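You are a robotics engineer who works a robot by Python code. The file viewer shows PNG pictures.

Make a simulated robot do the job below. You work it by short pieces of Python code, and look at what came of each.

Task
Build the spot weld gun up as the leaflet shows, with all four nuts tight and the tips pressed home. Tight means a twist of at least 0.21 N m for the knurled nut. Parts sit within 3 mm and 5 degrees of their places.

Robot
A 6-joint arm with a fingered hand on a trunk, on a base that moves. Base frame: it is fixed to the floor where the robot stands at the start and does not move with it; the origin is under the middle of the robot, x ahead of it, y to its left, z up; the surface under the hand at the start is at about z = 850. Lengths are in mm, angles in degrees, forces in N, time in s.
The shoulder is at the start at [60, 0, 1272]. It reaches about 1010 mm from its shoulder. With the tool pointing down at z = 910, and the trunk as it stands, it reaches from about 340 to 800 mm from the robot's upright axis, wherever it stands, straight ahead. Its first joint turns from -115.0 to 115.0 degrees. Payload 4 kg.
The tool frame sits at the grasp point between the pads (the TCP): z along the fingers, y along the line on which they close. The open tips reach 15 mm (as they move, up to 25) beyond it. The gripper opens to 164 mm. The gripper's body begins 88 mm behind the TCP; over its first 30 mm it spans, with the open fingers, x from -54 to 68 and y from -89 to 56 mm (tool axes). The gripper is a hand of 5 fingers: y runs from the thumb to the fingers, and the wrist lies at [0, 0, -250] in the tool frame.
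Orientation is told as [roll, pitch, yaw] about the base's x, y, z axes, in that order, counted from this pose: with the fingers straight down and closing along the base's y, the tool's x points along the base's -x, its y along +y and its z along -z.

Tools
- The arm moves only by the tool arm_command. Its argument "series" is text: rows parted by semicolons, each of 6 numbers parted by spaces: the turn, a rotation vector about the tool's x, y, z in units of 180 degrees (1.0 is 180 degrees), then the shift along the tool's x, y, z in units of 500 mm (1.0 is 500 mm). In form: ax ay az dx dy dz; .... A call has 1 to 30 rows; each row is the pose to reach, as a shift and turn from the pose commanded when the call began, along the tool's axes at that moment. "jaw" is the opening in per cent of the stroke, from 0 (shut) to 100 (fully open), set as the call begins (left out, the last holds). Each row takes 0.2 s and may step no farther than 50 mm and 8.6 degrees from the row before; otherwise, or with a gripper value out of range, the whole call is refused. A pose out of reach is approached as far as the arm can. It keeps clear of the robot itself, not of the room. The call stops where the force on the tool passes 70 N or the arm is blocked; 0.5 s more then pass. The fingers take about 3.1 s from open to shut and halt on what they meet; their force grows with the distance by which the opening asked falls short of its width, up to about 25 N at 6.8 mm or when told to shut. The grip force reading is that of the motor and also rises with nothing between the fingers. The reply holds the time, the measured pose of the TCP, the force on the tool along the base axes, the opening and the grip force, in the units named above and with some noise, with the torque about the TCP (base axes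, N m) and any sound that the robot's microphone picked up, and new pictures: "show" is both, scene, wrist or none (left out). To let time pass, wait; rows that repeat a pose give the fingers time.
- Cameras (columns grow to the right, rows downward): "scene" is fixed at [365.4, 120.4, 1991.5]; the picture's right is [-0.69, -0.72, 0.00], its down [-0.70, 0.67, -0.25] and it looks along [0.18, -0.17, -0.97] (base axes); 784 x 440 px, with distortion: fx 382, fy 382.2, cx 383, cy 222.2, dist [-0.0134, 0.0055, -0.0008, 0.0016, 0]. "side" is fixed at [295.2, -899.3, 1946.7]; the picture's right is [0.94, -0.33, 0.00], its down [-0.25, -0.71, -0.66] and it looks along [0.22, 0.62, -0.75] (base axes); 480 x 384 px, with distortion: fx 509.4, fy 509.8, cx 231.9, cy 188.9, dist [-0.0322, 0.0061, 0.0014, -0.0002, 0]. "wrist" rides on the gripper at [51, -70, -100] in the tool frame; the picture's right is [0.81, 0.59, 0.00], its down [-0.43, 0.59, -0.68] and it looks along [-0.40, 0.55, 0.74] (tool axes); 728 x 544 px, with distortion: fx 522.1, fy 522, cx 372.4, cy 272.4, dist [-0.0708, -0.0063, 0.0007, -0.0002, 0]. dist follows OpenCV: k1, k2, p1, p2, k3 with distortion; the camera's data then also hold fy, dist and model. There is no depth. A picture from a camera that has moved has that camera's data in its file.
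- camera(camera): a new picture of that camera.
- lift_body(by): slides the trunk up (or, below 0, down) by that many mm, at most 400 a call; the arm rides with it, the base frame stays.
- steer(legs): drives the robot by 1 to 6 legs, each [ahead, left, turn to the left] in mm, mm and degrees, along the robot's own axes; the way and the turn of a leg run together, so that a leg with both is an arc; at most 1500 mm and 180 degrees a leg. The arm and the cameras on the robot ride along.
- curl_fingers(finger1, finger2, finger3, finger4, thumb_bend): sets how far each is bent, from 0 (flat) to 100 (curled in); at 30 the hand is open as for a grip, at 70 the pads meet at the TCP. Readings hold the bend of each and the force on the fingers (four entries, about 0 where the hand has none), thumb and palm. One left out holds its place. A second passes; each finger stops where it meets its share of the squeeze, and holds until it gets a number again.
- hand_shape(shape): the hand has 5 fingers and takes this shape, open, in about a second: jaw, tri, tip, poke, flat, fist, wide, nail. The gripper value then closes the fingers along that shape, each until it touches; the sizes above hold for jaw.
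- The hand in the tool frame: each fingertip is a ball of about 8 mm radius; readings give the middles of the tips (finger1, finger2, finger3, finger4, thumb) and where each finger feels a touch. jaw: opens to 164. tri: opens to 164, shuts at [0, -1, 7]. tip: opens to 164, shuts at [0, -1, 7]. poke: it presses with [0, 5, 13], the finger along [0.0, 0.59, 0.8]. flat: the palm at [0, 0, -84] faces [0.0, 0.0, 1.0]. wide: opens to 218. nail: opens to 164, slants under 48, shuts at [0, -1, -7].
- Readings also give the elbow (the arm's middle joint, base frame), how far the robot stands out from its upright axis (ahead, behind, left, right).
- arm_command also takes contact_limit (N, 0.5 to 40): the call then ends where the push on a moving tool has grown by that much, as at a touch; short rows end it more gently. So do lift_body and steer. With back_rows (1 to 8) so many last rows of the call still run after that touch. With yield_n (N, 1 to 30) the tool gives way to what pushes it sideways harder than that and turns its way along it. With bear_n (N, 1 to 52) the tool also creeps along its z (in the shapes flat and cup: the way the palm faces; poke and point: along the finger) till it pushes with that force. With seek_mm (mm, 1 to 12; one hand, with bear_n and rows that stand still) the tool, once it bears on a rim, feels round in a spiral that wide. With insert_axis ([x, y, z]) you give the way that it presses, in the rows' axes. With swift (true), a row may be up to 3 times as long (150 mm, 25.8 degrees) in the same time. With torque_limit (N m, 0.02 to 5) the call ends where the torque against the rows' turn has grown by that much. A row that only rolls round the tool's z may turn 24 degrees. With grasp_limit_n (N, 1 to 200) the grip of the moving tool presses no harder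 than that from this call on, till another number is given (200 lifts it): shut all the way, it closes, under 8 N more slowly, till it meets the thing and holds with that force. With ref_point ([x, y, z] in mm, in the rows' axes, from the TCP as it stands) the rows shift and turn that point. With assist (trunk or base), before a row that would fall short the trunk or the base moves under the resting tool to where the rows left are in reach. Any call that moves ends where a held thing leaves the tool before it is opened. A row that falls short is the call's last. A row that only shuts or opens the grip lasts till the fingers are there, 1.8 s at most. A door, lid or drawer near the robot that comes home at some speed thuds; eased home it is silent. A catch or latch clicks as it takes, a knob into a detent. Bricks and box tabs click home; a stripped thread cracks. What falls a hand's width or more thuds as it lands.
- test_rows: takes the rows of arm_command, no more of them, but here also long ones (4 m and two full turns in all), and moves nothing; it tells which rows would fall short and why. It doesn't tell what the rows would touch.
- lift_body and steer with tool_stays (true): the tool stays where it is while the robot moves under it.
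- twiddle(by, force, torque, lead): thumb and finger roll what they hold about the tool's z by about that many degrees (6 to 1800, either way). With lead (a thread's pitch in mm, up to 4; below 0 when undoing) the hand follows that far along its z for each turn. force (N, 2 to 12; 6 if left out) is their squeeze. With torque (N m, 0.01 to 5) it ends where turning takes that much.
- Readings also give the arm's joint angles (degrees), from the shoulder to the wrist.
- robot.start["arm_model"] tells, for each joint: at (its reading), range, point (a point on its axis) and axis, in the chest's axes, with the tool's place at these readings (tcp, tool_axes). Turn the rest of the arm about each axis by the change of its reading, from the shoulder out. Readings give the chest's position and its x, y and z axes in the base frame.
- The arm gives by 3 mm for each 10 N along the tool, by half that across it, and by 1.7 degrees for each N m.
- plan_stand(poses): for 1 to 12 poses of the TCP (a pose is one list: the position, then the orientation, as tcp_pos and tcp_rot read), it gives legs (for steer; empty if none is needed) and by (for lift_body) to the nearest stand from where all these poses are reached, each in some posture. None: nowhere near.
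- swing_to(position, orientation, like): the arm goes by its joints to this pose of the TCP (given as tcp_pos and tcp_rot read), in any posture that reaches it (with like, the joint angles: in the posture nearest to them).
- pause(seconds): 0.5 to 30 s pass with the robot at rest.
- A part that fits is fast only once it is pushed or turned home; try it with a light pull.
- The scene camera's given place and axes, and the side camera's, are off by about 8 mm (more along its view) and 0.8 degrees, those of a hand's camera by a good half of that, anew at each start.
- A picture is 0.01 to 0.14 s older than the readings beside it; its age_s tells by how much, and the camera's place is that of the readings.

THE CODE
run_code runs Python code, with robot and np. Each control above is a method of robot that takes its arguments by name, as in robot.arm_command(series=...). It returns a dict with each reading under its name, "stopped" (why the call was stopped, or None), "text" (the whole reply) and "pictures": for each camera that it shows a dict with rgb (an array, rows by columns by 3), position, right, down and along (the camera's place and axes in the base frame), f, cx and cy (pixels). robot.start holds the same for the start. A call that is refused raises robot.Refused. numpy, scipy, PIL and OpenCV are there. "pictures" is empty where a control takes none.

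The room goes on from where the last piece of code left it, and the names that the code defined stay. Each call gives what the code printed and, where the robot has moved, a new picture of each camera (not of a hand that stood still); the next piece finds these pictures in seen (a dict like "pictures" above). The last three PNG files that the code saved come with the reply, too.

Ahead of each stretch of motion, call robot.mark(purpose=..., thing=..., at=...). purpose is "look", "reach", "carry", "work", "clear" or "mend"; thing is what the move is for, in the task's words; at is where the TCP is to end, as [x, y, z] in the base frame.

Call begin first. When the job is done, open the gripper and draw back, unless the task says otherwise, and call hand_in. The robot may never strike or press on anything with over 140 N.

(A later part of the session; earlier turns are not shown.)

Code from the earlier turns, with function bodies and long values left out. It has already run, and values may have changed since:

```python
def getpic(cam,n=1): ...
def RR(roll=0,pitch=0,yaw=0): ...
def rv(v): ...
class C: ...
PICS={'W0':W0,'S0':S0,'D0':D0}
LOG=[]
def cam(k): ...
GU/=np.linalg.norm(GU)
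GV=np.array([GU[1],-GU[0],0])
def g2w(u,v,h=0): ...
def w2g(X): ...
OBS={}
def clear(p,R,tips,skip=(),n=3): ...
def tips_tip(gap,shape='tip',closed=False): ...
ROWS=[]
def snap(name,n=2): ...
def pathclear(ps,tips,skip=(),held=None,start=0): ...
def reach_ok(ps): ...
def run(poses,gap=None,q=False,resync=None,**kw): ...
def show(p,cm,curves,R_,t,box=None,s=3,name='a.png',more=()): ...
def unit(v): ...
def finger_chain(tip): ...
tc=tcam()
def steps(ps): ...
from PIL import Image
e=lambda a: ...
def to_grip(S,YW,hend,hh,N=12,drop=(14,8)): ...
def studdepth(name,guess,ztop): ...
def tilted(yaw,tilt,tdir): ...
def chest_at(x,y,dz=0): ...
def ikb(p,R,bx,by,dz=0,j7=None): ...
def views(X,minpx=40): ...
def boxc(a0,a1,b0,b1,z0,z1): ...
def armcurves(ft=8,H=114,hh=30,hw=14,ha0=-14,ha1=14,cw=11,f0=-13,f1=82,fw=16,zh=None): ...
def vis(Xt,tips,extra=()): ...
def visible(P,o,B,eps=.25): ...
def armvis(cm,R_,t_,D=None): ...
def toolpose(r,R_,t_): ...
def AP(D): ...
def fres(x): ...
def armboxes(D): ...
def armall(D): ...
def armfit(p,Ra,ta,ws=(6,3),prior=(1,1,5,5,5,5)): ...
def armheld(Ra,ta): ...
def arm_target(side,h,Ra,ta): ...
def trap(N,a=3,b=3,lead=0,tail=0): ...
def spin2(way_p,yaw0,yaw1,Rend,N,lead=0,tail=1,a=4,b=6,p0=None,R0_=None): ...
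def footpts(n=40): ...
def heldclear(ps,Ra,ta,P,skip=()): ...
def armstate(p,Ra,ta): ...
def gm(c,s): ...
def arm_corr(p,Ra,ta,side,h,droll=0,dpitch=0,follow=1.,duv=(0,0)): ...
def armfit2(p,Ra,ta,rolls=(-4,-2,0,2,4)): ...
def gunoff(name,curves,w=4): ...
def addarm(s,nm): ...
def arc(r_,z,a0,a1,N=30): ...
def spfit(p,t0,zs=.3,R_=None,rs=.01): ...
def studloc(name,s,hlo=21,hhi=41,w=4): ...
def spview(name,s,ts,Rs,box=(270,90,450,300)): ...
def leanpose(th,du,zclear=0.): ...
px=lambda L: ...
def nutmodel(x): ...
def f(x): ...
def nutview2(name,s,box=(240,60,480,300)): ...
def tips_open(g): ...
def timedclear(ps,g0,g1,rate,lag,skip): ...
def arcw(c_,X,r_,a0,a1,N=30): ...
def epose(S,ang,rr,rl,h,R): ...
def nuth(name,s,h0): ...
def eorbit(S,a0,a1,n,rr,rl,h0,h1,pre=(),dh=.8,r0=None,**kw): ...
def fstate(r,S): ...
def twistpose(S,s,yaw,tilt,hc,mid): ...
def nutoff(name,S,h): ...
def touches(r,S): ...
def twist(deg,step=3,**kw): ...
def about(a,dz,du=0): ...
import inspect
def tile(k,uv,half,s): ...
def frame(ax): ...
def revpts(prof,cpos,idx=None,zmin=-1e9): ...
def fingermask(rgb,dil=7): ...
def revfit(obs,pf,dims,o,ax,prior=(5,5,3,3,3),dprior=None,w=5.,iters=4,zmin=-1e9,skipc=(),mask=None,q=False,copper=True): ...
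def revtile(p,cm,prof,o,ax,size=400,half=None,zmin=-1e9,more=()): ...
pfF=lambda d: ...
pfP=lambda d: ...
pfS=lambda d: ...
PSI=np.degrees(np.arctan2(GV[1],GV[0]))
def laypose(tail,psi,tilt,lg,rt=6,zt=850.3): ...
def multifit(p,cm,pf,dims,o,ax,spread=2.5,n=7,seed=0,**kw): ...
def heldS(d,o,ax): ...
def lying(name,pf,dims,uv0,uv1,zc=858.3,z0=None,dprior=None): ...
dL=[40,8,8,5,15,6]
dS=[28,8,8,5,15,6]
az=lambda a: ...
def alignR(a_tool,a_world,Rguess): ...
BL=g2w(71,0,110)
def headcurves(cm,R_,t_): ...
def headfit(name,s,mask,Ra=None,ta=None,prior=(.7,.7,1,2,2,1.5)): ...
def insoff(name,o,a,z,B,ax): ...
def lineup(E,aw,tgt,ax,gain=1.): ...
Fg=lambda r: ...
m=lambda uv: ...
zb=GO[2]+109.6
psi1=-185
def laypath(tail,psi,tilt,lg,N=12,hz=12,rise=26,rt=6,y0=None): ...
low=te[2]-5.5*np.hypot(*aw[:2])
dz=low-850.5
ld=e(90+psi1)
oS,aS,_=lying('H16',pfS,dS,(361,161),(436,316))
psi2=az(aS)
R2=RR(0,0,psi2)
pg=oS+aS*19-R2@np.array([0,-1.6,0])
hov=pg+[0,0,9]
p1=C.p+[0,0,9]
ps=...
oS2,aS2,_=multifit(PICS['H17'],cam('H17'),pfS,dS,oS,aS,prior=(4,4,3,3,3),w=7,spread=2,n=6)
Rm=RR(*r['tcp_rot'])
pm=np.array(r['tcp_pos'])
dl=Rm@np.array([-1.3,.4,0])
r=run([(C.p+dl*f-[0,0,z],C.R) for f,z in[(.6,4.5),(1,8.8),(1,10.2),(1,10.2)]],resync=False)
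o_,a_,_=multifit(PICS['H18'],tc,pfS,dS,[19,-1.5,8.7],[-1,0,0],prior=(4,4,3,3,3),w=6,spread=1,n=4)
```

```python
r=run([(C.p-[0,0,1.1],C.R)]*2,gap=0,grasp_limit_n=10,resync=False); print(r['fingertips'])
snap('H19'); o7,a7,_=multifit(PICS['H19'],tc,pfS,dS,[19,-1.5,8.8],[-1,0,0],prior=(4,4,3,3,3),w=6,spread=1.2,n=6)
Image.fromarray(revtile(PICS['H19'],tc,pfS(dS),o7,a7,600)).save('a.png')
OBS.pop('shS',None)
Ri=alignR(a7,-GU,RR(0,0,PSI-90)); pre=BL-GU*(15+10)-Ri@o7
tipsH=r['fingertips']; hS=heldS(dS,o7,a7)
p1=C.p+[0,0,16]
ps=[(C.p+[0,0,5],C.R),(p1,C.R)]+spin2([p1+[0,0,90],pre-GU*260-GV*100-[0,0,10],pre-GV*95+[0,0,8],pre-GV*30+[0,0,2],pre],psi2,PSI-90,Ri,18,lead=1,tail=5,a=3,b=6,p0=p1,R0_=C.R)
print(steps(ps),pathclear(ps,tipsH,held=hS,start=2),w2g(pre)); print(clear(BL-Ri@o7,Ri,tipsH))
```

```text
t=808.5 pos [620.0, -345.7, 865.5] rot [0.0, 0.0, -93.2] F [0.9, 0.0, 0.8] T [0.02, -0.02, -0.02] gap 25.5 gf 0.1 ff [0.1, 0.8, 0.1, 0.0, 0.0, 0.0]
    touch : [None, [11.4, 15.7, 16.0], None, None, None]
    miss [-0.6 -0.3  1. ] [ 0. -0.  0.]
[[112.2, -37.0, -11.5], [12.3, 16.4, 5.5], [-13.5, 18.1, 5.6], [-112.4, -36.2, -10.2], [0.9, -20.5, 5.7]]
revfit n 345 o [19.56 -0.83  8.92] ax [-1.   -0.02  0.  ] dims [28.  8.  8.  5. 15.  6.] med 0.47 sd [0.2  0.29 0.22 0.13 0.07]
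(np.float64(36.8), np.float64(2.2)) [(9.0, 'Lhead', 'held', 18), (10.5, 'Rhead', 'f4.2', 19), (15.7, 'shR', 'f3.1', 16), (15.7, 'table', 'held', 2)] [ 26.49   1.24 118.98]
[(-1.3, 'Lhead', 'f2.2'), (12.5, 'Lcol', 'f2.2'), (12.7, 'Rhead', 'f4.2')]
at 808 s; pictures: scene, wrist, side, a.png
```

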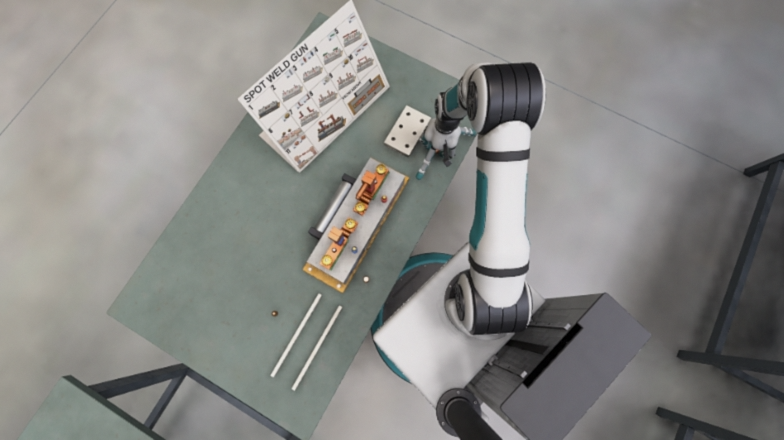

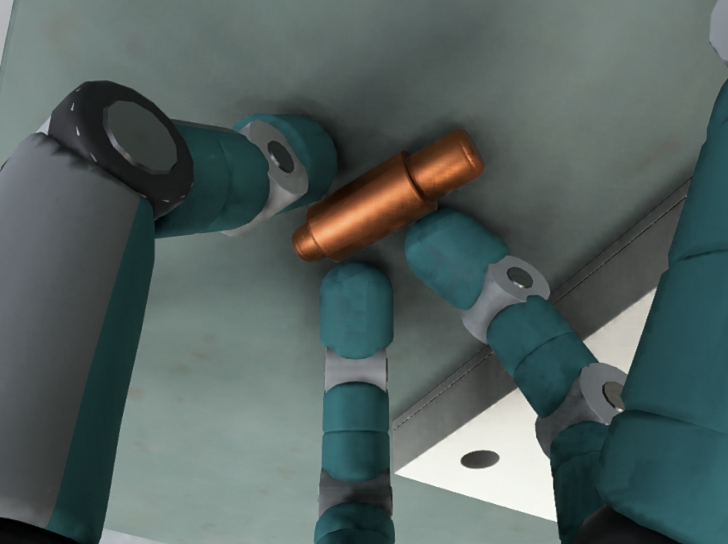

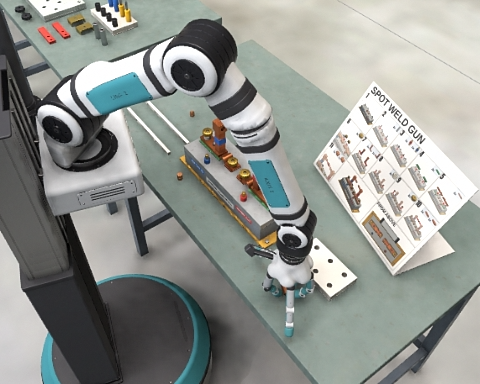

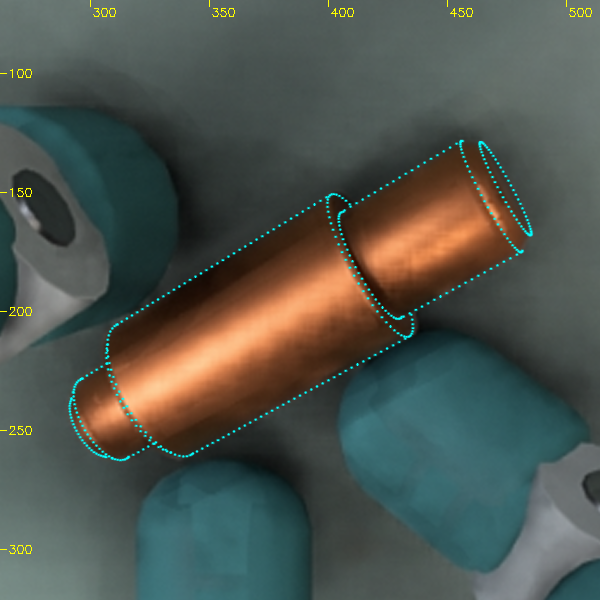

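```python
r=run([(C.p+[0,0,.2],C.R)],gap=0,grasp_limit_n=10,resync=False); print(r['fingertips'])
getpic('wrist',1); snap('H19'); o7,a7,_=multifit(PICS['H19'],tc,pfS,dS,[19.5,-1.5,8.8],[-1,0,0],prior=(4,4,3,3,3),w=6,spread=1.2,n=6)
Image.fromarray(revtile(PICS['H19'],tc,pfS(dS),o7,a7,600)).save('a.png')
```

```text
t=809.2 pos [621.4, -345.6, 865.1] rot [0.0, 0.0, -93.2] F [-0.7, -0.1, 2.7] T [-0.03, -0.02, 0.0] gap 15.4 gf 10.0 ff [0.0, 1.6, 3.3, 0.1, 4.8, 0.0]
    touch : [None, [8.7, 6.0, 5.8], [-8.1, 8.1, 10.5], None, [-0.5, -10.2, 9.0]]
    miss [ 0.8 -0.2  0.4] [ 0. -0.  0.]
[[112.2, -36.6, -9.5], [8.6, 13.5, 6.6], [-9.3, 12.9, 7.0], [-112.4, -36.2, -10.2], [0.1, -15.9, 7.3]]
revfit n 285 o [19.76 -1.44  9.16] ax [-1.   -0.01  0.  ] dims [28.  8.  8.  5. 15.  6.] med 0.47 sd [0.19 0.29 0.23 0.13 0.07]
at 809 s; pictures: scene, wrist, side, a.png
```

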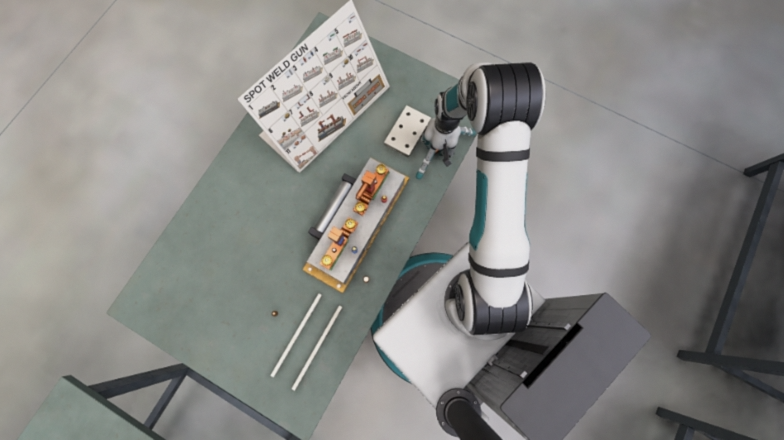

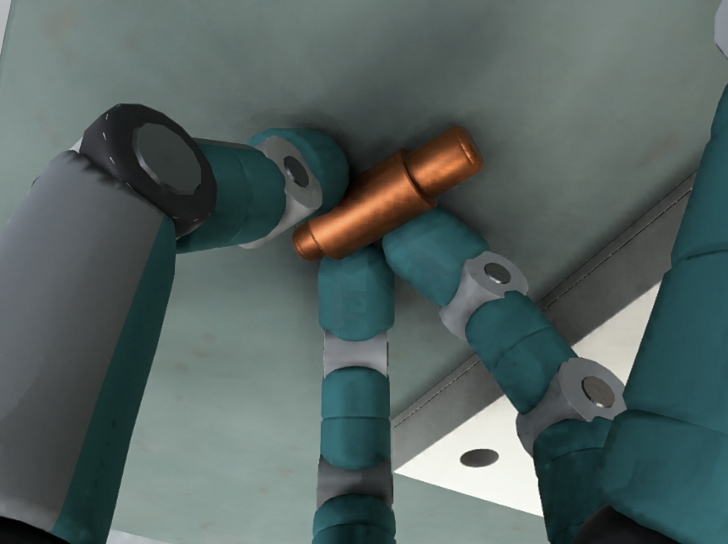

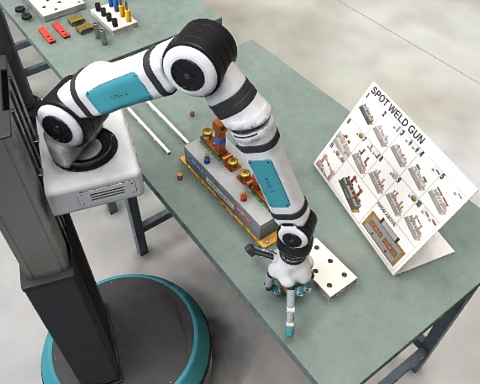

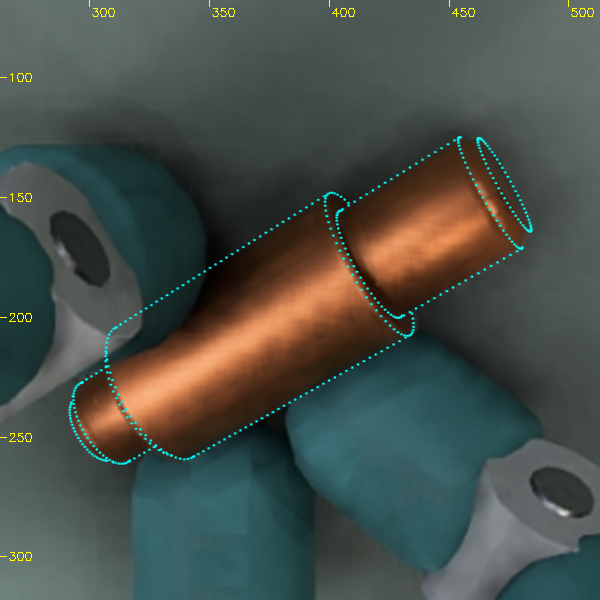

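```python
robot.mark(purpose='carry',thing='short shank',at=[float(x) for x in BL-Ri@o7])
r=run([(C.p+[0,0,z],C.R) for z in(1.5,6,14)],gap=0,grasp_limit_n=10,resync=False); print(r['fingertips'])
snap('H20'); o7,a7,_=multifit(PICS['H20'],tc,pfS,dS,o7,a7,prior=(4,4,3,3,3),w=6,spread=1.2,n=5)
```

```text
t=810.4 pos [621.7, -345.3, 879.2] rot [-0.1, 0.0, -93.2] F [0.6, 0.5, -0.8] T [0.01, -0.02, -0.01] gap 15.5 gf 10.3 ff [0.0, 5.2, 4.9, 0.1, 10.0, 0.0]
    touch : [None, [8.0, 6.5, 6.5], [-6.4, 7.2, 6.3], None, [0.0, -9.1, 6.0]]
    miss [1.1 0.1 0.5] [0.  0.1 0. ]
[[97.8, -30.7, 1.7], [7.9, 12.2, 5.4], [-6.8, 11.6, 6.3], [-89.2, -28.9, 3.7], [-0.5, -13.8, 5.4]]
revfit n 287 o [19.75 -1.24  8.81] ax [-1.    0.01 -0.01] dims [28.  8.  8.  5. 15.  6.] med 0.59 sd [0.23 0.3  0.23 0.14 0.07]
at 810 s; pictures: scene, wrist, side
```

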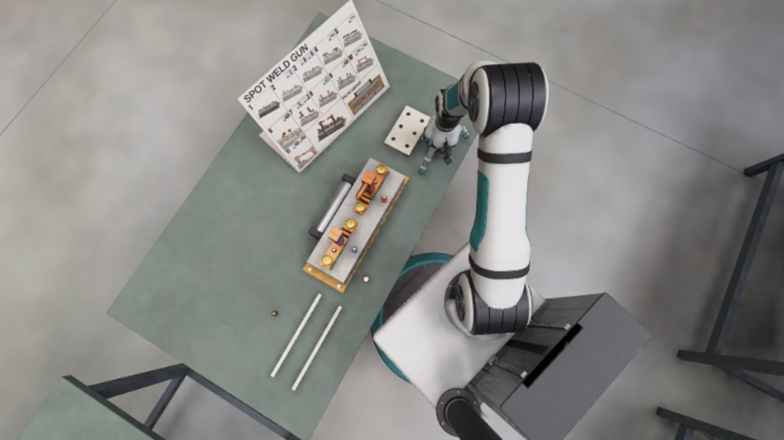

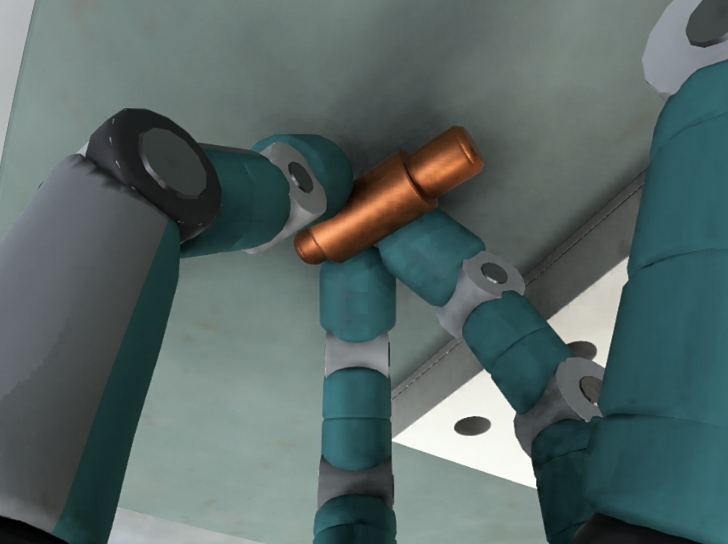

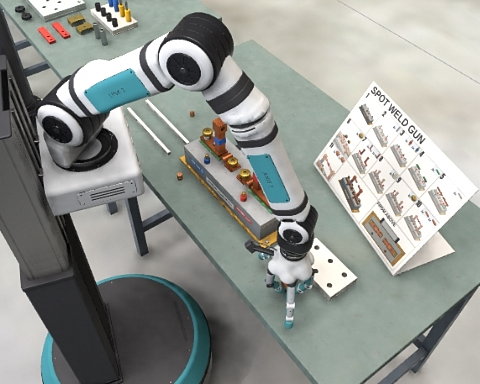

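```python
Ri=alignR(a7,-GU,RR(0,0,PSI-90)); pre=BL-[0,0,.6]-GU*(15+10)-Ri@o7
tipsH=r['fingertips']; hS=heldS(dS,o7,a7)
ps=spin2([C.p+[0,0,90],pre-GU*260-GV*100-[0,0,10],pre-GV*95+[0,0,8],pre-GV*30+[0,0,2],pre],psi2,PSI-90,Ri,19,lead=2,tail=5,a=3,b=6)
pc=pathclear(ps,tipsH,held=hS,start=1); print(steps(ps),pc); print(clear(BL-Ri@o7,Ri,tipsH)); assert pc[0][0]>5; reach_ok(ps)
r=run(ps,resync=False)
snap('H21'); o8,a8,_=multifit(PICS['H21'],tc,pfS,dS,o7,a7,prior=(4,4,2,2,2),w=5,spread=1,n=4)
Ra0=np.stack([GU,-GV,[0,0,1.]],1); ta0=g2w(85,0,11)
cm=cam('H21'); F=frame(a8); P,_,_=revpts(pfS(dS),F.T@(np.array(tc['position'])-o8))
show(PICS['H21'],cm,armvis(cm,Ra0,ta0),Ra0,ta0,(380,0,700,240),4,more=[(tc,[x],(0,255,255)) for x in (P@F.T+o8)[::6]])
```

```text
(np.float64(34.3), np.float64(2.0)) [(8.0, 'Rhead', 'f4.2', 18), (9.0, 'Lhead', 'held', 17), (16.7, 'Lcol', 'held', 18), (23.1, 'shR', 'f3.1', 15)]
[(0.4, 'Lhead', 'f2.2'), (12.2, 'shR', 'f4.2'), (14.7, 'Lcol', 'f2.2')]
t=815.1 pos [611.4, 29.9, 1041.0] rot [0.0, 0.5, -73.3] F [0.1, -0.2, 0.0] T [-0.01, 0.0, 0.0] gap 15.5 gf 9.6 ff [0.0, 5.5, 5.0, 0.0, 10.6, 0.0]
    touch : [None, [8.7, 5.6, 5.6], [-7.2, 6.4, 6.2], None, [-0.4, -9.1, 6.5]]
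    miss [ 0.1 -0.7 -0.5] [0.  0.  0.2]
revfit n 287 o [19.95 -1.97  9.32] ax [-1.    0.03 -0.04] dims [28.  8.  8.  5. 15.  6.] med 0.3 sd [0.2  0.32 0.23 0.13 0.06]
at 815 s; pictures: scene, wrist, side, a.png
```

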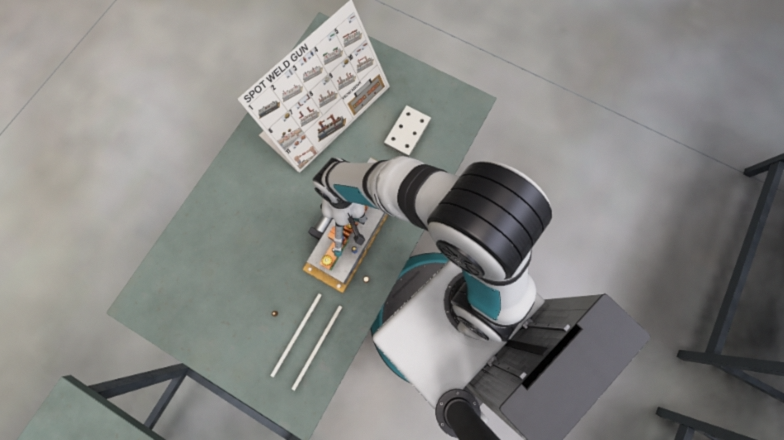

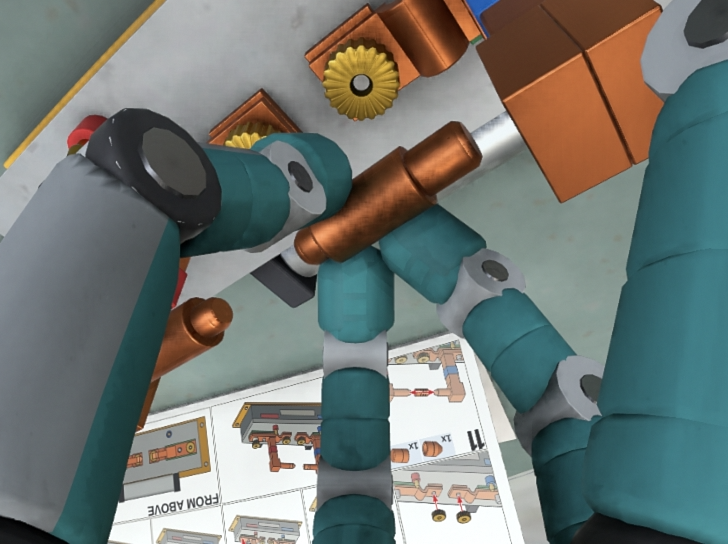

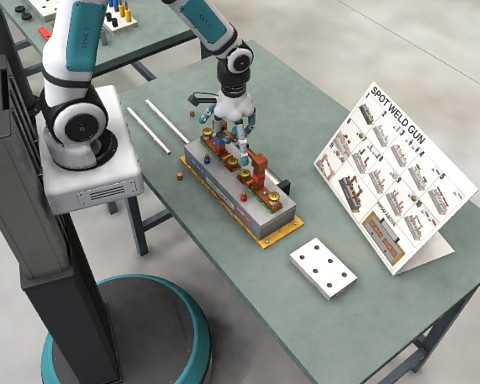

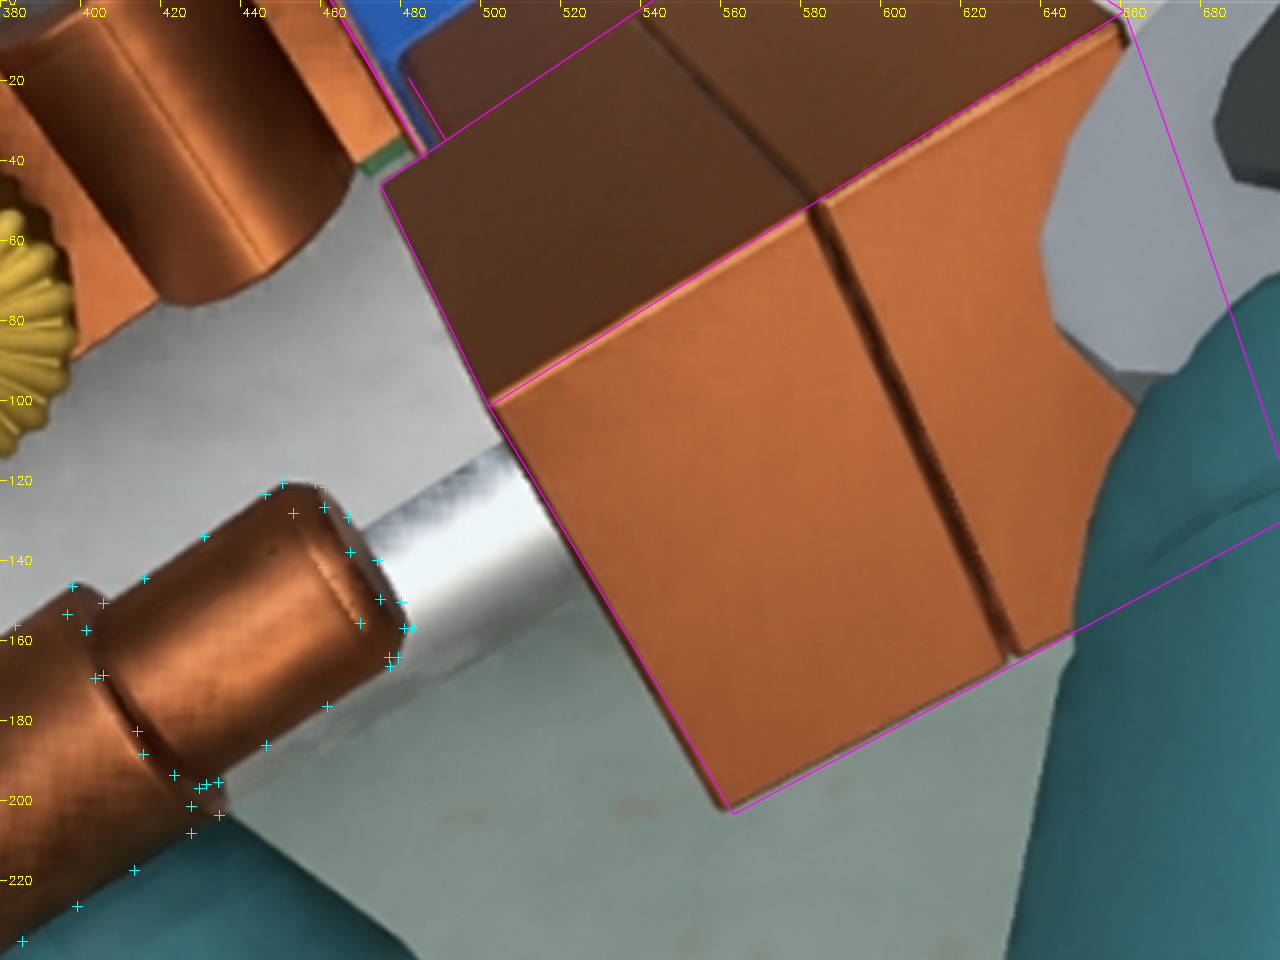

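```python
m=lambda uv:(uv[:,0]<640)
Rh,Bh,cs=headfit('H21',1,m); print(w2g(Bh))
E,aw=insoff('H21',o8,a8,-15,Bh,Rh[:,0])
show(PICS['H21'],cam('H21'),cs,Rh,Bh,(440,0,680,220),4)
oR,aR,_=multifit(PICS['H21'],cam('H21'),pfS,dL,g2w(-71.3,.6,109.5),GU,prior=(2,2,1.5,1.5,1),w=5,spread=.7,n=4,zmin=10,mask=lambda uv:uv[:,0]>185-(uv[:,1]-286)*.33); print(w2g(oR),w2g(oR+aR*48))
```

```text
edgefit n 46 rot [ 0.13 -0.13 -0.9 ] t [ 597.22   72.9  1032.89] med 0.16 sd [0.32 0.36 0.32 0.33 0.12 0.46]
[ 70.7    0.1  109.41]
end rel. target (u,v,h) [-10.23  -1.28  -1.45] axis (v,h) deg [-1.2  -1.57] bore axis [0.9  0.09]
revfit n 282 o [ 641.62  -60.86 1030.67] ax [-0.33  0.94  0.09] dims [40.  8.  8.  5. 15.  6.] med 0.51 sd [0.5  0.69 0.68 0.49 0.54]
[-70.21   2.95 107.18] [-22.44   1.02 111.43]
at 815 s; pictures: a.png
```

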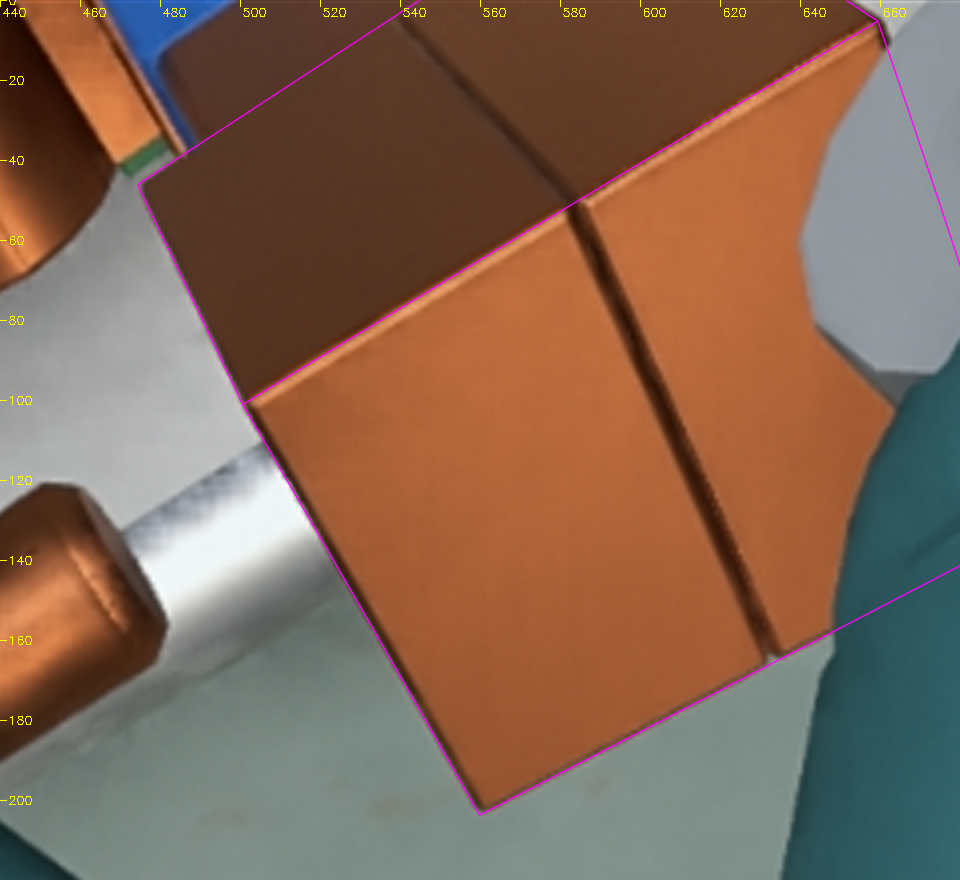

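```python
axb=unit(GU+GV*np.radians(.7))
p_,R_=lineup(E,aw,Bh-axb*3.2+[0,0,.3],axb)
r=run([(C.p+(p_-C.p)*f,R_) for f in(.45,.85,1)],resync=False)
snap('H22'); o9,a9,_=revfit([(PICS['H22'],tc)],pfS,dS,o8,a8,prior=(2,2,1,1,1),w=3)
m=lambda uv:(uv[:,0]<635)
Rh,Bh2,cs=headfit('H22',1,m); print(w2g(Bh2)); E,aw=insoff('H22',o9,a9,-15,Bh2,Rh[:,0])
F=frame(a9); P,_,_=revpts(pfS(dS),F.T@(np.array(tc['position'])-o9))
show(PICS['H22'],cam('H22'),cs+[np.array([[0,6.3*np.cos(t),6.3*np.sin(t)] for t in np.linspace(0,6.3,40)])],Rh,Bh2,(380,30,640,240),4,more=[(tc,[x],(0,255,255)) for x in (P@F.T+o9)[::4]])
```

```text
t=816.2 pos [607.9, 37.0, 1041.7] rot [-0.1, 2.0, -75.1] F [-0.4, 0.7, 0.4] T [0.0, 0.01, 0.04] gap 14.9 gf 9.9 ff [0.1, 5.6, 4.4, 0.0, 10.4, 0.0]
    touch : [None, [8.4, 6.0, 5.7], [-7.0, 5.7, 5.5], None, [-0.2, -9.3, 6.8]]
    miss [-1.5 -0.1 -0.6] [-0.1  0.1  0.3]
revfit n 287 o [19.82 -1.8   9.51] ax [-1.    0.02 -0.04] dims [28.  8.  8.  5. 15.  6.] med 0.43 sd [0.22 0.34 0.24 0.13 0.06]
edgefit n 58 rot [ 0.19  0.02 -0.76] t [ 596.47   74.35 1032.56] med 0.16 sd [0.32 0.35 0.33 0.25 0.1  0.33]
[ 72.31  -0.19 109.08]
end rel. target (u,v,h) [-3.87 -0.86  0.33] axis (v,h) deg [ 1.03 -0.03] bore axis [0.76 0.19]
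at 816 s; pictures: scene, wrist, side, a.png
```

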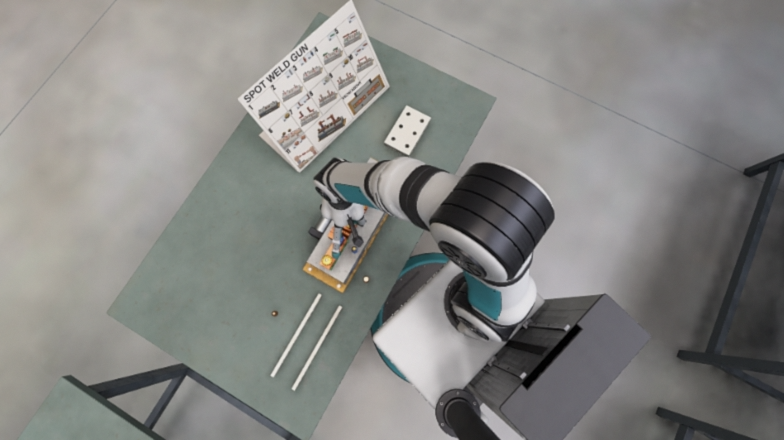

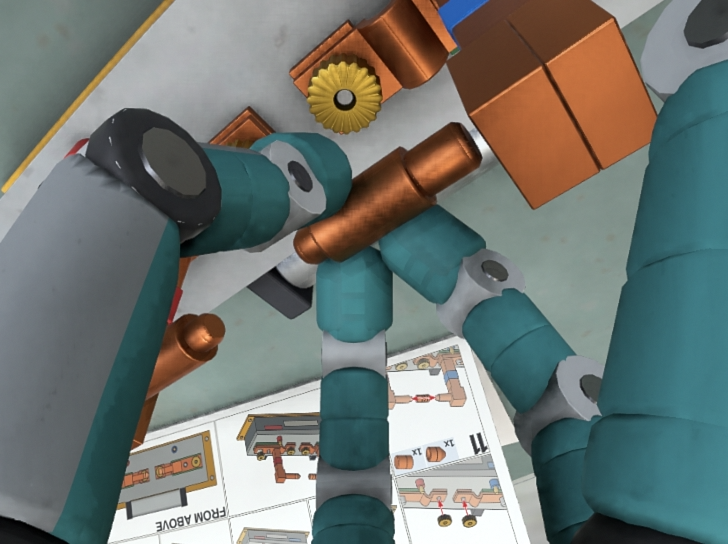

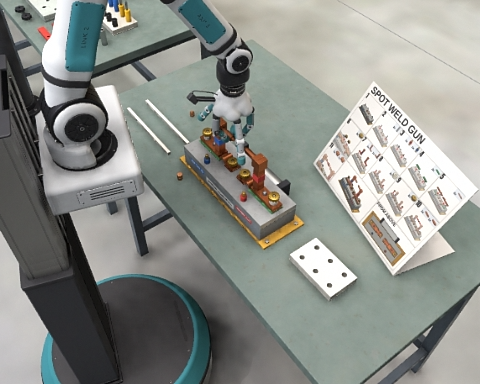

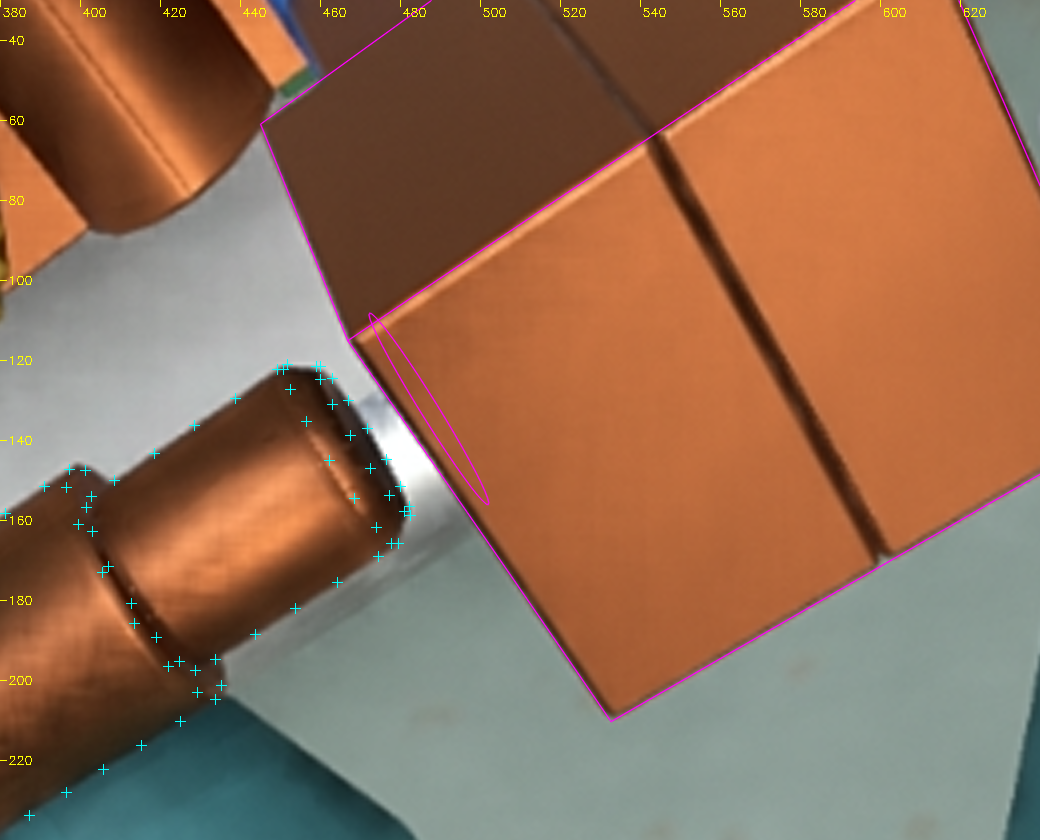

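```python
p_,R_=lineup(E,aw,Bh2-axb*2.3+[0,0,.3],axb,gain=0)
ps=[(p_+axb*x,R_) for x in(0,1.5,3.5,6,9,12,15,17,19)]
r=run(ps,contact_limit=5,resync=False); print(r['stopped']); print(w2g(np.array(r['tcp_pos'])),w2g(C.p),Fg(r))
snap('H23'); o10,a10,_=revfit([(PICS['H23'],tc)],pfS,dS,o9,a9,prior=(2,2,1,1,1),w=3,zmin=2)
Rh,Bh3,cs=headfit('H23',1,lambda uv:uv[:,0]<635); E,aw=insoff('H23',o10,a10,0,Bh3,Rh[:,0])
```

```text
t=819.0 pos [604.7, 54.1, 1040.5] rot [-0.1, 2.0, -75.0] F [-0.8, -4.2, -1.7] T [-0.01, 0.01, 0.04] gap 14.8 gf 10.0 ff [0.1, 5.1, 4.8, 0.0, 10.7, 0.1]
   STOPPED: stopped in row 9: the force on the tool changed by as much as was asked; the commanded pose now lies on the row's line, as far along as the tool got
    touch : [None, [8.2, 5.5, 6.8], [-7.2, 6.4, 6.0], None, [0.5, -10.0, 6.3]]
    heard : snap
    miss [ 0.4 -2.9 -1.8] [-0.1  0.1  0.4]
stopped in row 9: the force on the tool changed by as much as was asked; the commanded pose now lies on the row's line, as far along as the tool got
[ 50.53   1.68 117.02] [ 50.55   2.13 118.82] [-3.8 -2.  -1.7]
revfit n 104 o [19.84 -2.42  8.71] ax [-1.    0.02 -0.04] dims [28.  8.  8.  5. 15.  6.] med 0.29 sd [0.4  0.74 1.21 0.58 0.61]
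edgefit n 82 rot [ 0.05 -0.06 -0.59] t [ 596.83   73.25 1032.33] med 0.31 sd [0.3  0.31 0.25 0.17 0.08 0.25]
end rel. target (u,v,h) [-0.41  0.2   0.17] axis (v,h) deg [ 1.17 -0.09] bore axis [0.59 0.03]
at 819 s; pictures: scene, wrist, side
```

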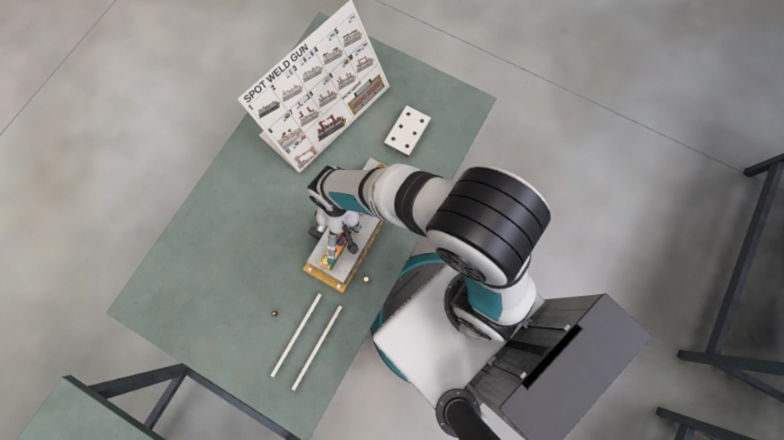

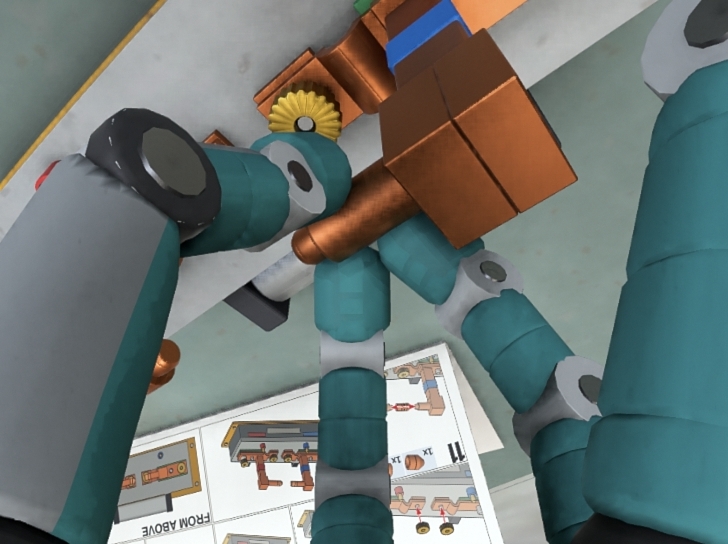

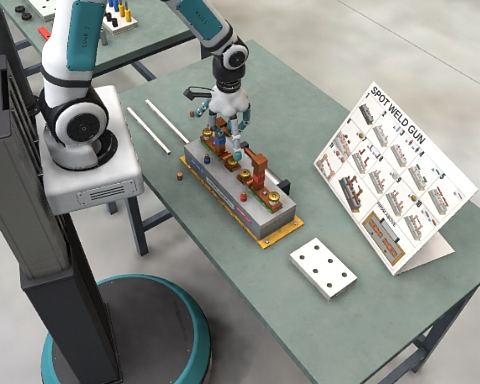

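```python
robot.mark(purpose='work',thing='short shank',at=[float(x) for x in C.p])
p0=C.p.copy()
r=run([(p0-axb*x-GV*y-[0,0,z],C.R) for x,y,z in[(3,.4,.4),(5.8,.8,.7),(5.8,.8,.7)]],resync=False); print(Fg(r))
snap('H24'); o11,a11,_=revfit([(PICS['H24'],tc)],pfS,dS,o10,a10,prior=(2,2,1,1,1),w=4,zmin=2)
Rh,Bh3,cs=headfit('H24',1,lambda uv:uv[:,0]<635); E,aw=insoff('H24',o11,a11,0,Bh3,Rh[:,0])
OBS['shLm']=('b',g2w(53,0,0)[:2],PSI,8,18,zb-8,zb+8)
tF=np.array([470.5,102.2,850.3]); tP=np.array([581.6,362.2,850.3]); print(w2g(tF),w2g(tP),OBS['gun'],OBS['gunplate'],OBS['rail1'],OBS['rail2'])
res=[]
for psi in np.arange(-110,-30,4):
    for lam in(0,6,10,14,18):
        R=rv(np.cross([0,0,1.],-GV)*lam)@RR(0,0,psi); p=tF+[0,0,16]-R@np.array([0,-.3,6.3])
        res.append((lam,clear(p,R,tips_tip(24),skip=('tipF','table'),n=1)[0],psi))
for lam in(0,6,10,14,18): print(max([x for x in res if x[0]==lam],key=lambda x:x[1][0]))
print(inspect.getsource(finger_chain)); print(finger_chain(np.array([0,-20.,6.5])).round(1))
```

```text
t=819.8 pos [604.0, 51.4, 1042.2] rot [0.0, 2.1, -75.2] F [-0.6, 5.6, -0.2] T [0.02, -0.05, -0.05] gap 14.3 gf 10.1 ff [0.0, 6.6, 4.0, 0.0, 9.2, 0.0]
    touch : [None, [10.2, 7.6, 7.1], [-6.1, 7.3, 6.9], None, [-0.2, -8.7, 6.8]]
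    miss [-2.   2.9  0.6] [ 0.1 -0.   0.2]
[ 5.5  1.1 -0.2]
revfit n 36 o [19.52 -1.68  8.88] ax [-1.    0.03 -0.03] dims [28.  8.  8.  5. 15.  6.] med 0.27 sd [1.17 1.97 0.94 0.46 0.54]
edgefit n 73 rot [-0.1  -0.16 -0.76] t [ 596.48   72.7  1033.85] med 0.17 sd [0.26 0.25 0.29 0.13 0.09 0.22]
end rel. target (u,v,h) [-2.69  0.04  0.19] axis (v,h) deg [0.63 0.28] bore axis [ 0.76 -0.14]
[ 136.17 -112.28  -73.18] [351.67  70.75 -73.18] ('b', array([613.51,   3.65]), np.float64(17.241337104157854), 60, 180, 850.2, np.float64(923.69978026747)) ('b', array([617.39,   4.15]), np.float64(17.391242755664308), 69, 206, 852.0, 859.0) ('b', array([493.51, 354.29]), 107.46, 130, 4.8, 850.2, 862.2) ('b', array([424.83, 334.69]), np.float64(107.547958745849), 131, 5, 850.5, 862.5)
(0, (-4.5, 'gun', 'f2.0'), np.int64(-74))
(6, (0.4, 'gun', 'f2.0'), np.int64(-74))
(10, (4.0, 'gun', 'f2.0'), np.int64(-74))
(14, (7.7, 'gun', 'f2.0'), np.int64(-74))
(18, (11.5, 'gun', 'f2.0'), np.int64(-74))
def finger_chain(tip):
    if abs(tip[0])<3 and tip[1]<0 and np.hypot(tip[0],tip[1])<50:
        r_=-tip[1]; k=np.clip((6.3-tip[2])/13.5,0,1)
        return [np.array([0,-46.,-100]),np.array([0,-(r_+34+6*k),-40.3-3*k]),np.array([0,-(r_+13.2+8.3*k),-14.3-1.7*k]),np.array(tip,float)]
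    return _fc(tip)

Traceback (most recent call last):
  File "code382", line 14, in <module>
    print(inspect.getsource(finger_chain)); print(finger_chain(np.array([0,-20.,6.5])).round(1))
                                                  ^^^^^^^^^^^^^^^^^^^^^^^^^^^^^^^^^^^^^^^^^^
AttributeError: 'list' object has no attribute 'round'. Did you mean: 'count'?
at 820 s; pictures: scene, wrist, side
```

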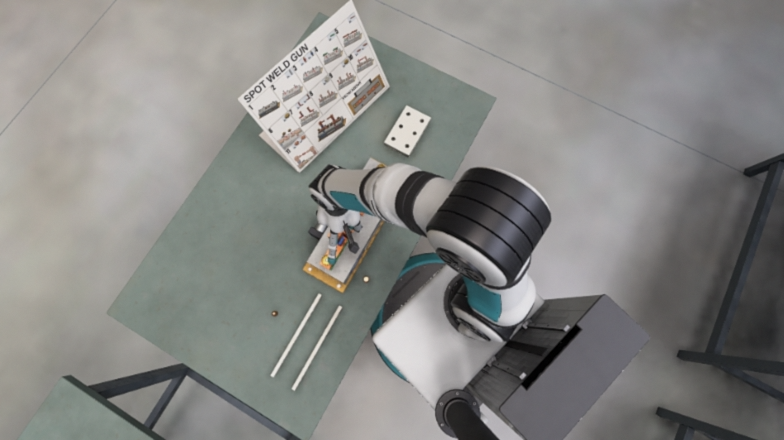

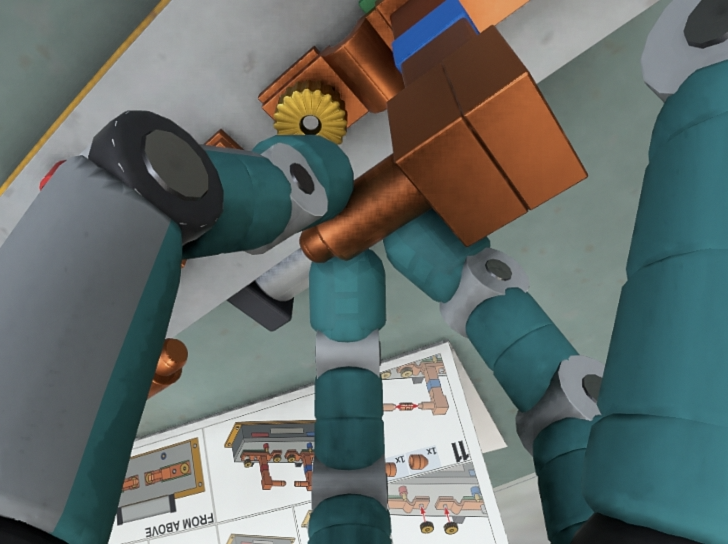

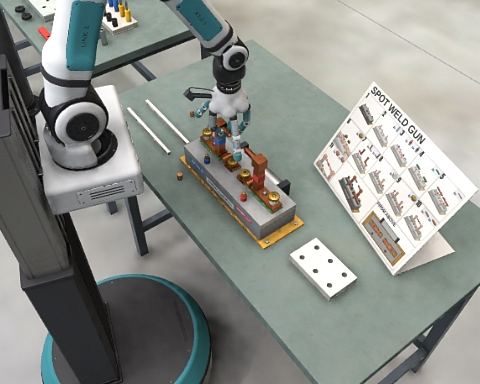

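```python
cmd={id(x['r']):x['kw'] for x in ROWS}
n=0
for i,l in enumerate(LOG):
    ff=l.get('finger forces'); 
    if ff is None: continue
    kw=cmd.get(id(l)); ft=l['fingertips']
    if (max(ff)>2 and l.get('shape')!='jaw' and (i>270 or i<75)) or (kw is None and 100<i):
        print(i,l['t'],l.get('shape'),'CALL' if kw is None else {k[:5]:round(v) for k,v in kw.items() if k in('jaw','grasp_limit_n')},'b',[int(b) for b in l['bend']],'r1 %.0f r4 %.0f'%(np.hypot(*ft[0][:2]),np.hypot(*ft[3][:2])),'th',ff[4]); n+=1
print(n)
```

```text
6 13.0 tip CALL b [14, 69, 69, 14, 67] r1 108 r4 108 th 16.2
7 16.5 tip CALL b [28, 69, 69, 28, 67] r1 93 r4 93 th 17.6
8 17.5 tip {} b [28, 69, 69, 28, 67] r1 93 r4 93 th 17.6
9 19.0 tip {} b [27, 70, 69, 27, 67] r1 94 r4 93 th 23.3
10 20.9 tip {} b [27, 70, 69, 27, 67] r1 94 r4 93 th 28.8
11 21.5 tip {} b [27, 70, 69, 27, 67] r1 94 r4 93 th 26.0
12 22.4 tip {} b [27, 70, 69, 27, 67] r1 94 r4 93 th 23.2
16 30.3 tip {'jaw': 0} b [14, 69, 69, 14, 68] r1 109 r4 109 th 23.4
17 35.0 tip {} b [28, 69, 69, 28, 68] r1 92 r4 93 th 17.5
18 36.1 tip {} b [28, 69, 69, 28, 68] r1 92 r4 93 th 17.5
19 37.8 tip {} b [27, 69, 69, 27, 68] r1 94 r4 94 th 21.7
20 39.7 tip {} b [27, 70, 69, 27, 68] r1 94 r4 94 th 27.8
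21 40.8 tip {} b [27, 69, 69, 27, 68] r1 94 r4 94 th 20.8
25 49.5 tip {'jaw': 0} b [0, 67, 67, 0, 67] r1 118 r4 118 th 6.2
26 54.3 tip {} b [27, 69, 67, 27, 67] r1 94 r4 93 th 24.0
27 55.2 tip {} b [27, 69, 67, 27, 67] r1 94 r4 93 th 23.9
28 57.2 tip {} b [27, 68, 67, 27, 67] r1 94 r4 93 th 24.3
29 57.8 tip {} b [27, 68, 67, 27, 67] r1 94 r4 93 th 22.7
33 67.5 tip {'jaw': 0} b [7, 67, 67, 9, 67] r1 115 r4 114 th 17.3
34 70.8 tip {} b [27, 68, 67, 24, 67] r1 94 r4 97 th 19.0
35 72.4 tip {} b [27, 68, 67, 27, 67] r1 94 r4 95 th 19.1
36 74.5 tip {} b [27, 68, 67, 27, 67] r1 94 r4 95 th 25.9
37 75.6 tip {} b [27, 68, 67, 27, 67] r1 94 r4 94 th 23.7
45 90.0 nail {'grasp': 6, 'jaw': 0} b [16, 66, 66, 15, 54] r1 106 r4 108 th 7.0
46 90.8 nail {'grasp': 8, 'jaw': 18} b [17, 66, 66, 17, 54] r1 106 r4 107 th 9.2
47 91.7 fingers CALL b [15, 66, 67, 9, 54] r1 108 r4 115 th 8.6
48 96.1 fingers {} b [10, 67, 67, 8, 54] r1 114 r4 116 th 6.2
49 97.0 fingers {} b [10, 67, 67, 8, 54] r1 114 r4 116 th 6.1
50 100.8 fingers {} b [10, 68, 68, 8, 54] r1 114 r4 116 th 6.3
51 102.3 fingers {} b [10, 68, 68, 8, 54] r1 114 r4 116 th 8.2
63 121.9 nail {'grasp': 6, 'jaw': 0} b [8, 66, 66, 0, 54] r1 114 r4 117 th 4.6
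64 122.8 fingers CALL b [8, 66, 66, 0, 55] r1 116 r4 119 th 6.4
69 131.1 nail {'grasp': 9, 'jaw': 0} b [9, 67, 67, 9, 53] r1 115 r4 115 th 4.9
70 132.1 fingers CALL b [8, 67, 67, 0, 53] r1 115 r4 121 th 7.6
71 133.2 fingers {} b [9, 67, 67, 0, 53] r1 115 r4 121 th 6.4
72 137.3 fingers {} b [8, 67, 67, 0, 53] r1 115 r4 121 th 6.6
73 138.2 fingers {} b [8, 67, 67, 0, 53] r1 115 r4 121 th 6.5
74 142.6 fingers {} b [8, 67, 67, 0, 53] r1 115 r4 121 th 6.7
102 195.5 nail CALL b [0, 64, 63, 0, 52] r1 119 r4 117 th 0.1
103 196.4 tip CALL b [0, 32, 31, 0, 32] r1 119 r4 117 th 0.0
134 265.3 nail CALL b [0, 31, 31, 0, 32] r1 119 r4 116 th 0.1
145 284.5 tip CALL b [0, 31, 31, 0, 33] r1 117 r4 118 th 0.0
150 295.4 tip CALL b [27, 65, 64, 27, 65] r1 94 r4 93 th 6.8
154 346.4 tip CALL b [0, 42, 42, 0, 43] r1 117 r4 119 th 0.2
156 349.1 tip CALL b [0, 61, 62, 0, 61] r1 119 r4 119 th 0.1
185 429.6 fingers CALL b [18, 64, 64, 17, 67] r1 105 r4 106 th 4.9
205 490.6 tip CALL b [0, 61, 61, 0, 61] r1 118 r4 116 th 0.0
274 680.7 tip {'grasp': 25, 'jaw': 0} b [19, 66, 65, 22, 64] r1 103 r4 100 th 20.4
275 684.4 tip {} b [27, 66, 65, 27, 64] r1 93 r4 94 th 20.3
276 686.1 tip {} b [27, 66, 65, 27, 64] r1 93 r4 94 th 21.9
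280 695.0 tip {'grasp': 8, 'jaw': 0} b [18, 64, 65, 20, 64] r1 104 r4 102 th 6.1
281 700.0 tip {} b [21, 65, 65, 27, 64] r1 101 r4 94 th 6.3
282 702.8 tip {} b [21, 64, 65, 27, 64] r1 101 r4 94 th 7.5
284 719.1 tip {} b [0, 30, 25, 0, 30] r1 118 r4 117 th 0.1
285 727.8 tip {} b [0, 30, 25, 0, 30] r1 118 r4 117 th 0.2
286 736.9 tip {} b [0, 30, 25, 0, 30] r1 118 r4 117 th 0.1
287 744.8 tip {} b [0, 30, 31, 0, 30] r1 118 r4 117 th 0.0
288 748.5 tip {'jaw': 23} b [0, 61, 61, 0, 61] r1 119 r4 119 th 0.1
290 752.0 tip {'grasp': 25, 'jaw': 0} b [23, 65, 65, 19, 64] r1 99 r4 102 th 22.9
291 756.7 tip {} b [27, 65, 65, 21, 64] r1 95 r4 100 th 25.1
295 763.4 tip {'grasp': 8, 'jaw': 0} b [9, 67, 67, 8, 67] r1 115 r4 115 th 5.9
296 766.9 tip {} b [27, 67, 67, 17, 67] r1 94 r4 104 th 7.5
297 768.2 tip {} b [27, 67, 67, 17, 67] r1 94 r4 104 th 7.6
301 777.2 tip {'grasp': 10, 'jaw': 0} b [10, 67, 67, 9, 66] r1 114 r4 113 th 8.2
302 782.2 tip {} b [27, 67, 67, 27, 67] r1 93 r4 94 th 11.3
303 783.0 tip {} b [27, 67, 67, 27, 67] r1 93 r4 94 th 11.2
304 785.3 tip {} b [27, 67, 67, 27, 67] r1 93 r4 94 th 12.1
305 786.1 tip {} b [27, 67, 67, 27, 67] r1 93 r4 94 th 12.6
306 786.9 tip {} b [27, 67, 67, 27, 67] r1 93 r4 94 th 13.0
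310 796.2 tip {'grasp': 8, 'jaw': 0} b [15, 67, 67, 14, 67] r1 108 r4 110 th 7.4
311 799.6 tip {} b [27, 67, 67, 27, 68] r1 93 r4 95 th 6.9
312 801.1 tip {} b [27, 67, 67, 27, 68] r1 93 r4 95 th 7.3
317 809.2 tip {'grasp': 10, 'jaw': 0} b [0, 66, 66, 0, 66] r1 118 r4 118 th 4.8
318 810.4 tip {'grasp': 10, 'jaw': 0} b [20, 67, 67, 26, 66] r1 103 r4 94 th 10.0
319 815.1 tip {} b [20, 67, 67, 27, 66] r1 103 r4 94 th 10.6
320 816.2 tip {} b [20, 67, 67, 27, 66] r1 103 r4 94 th 10.4
321 819.0 tip {} b [20, 67, 67, 27, 67] r1 103 r4 94 th 10.7
322 819.8 tip {} b [20, 66, 67, 27, 67] r1 103 r4 94 th 9.2
78
at 820 s; pictures: none, as the robot has not moved
```

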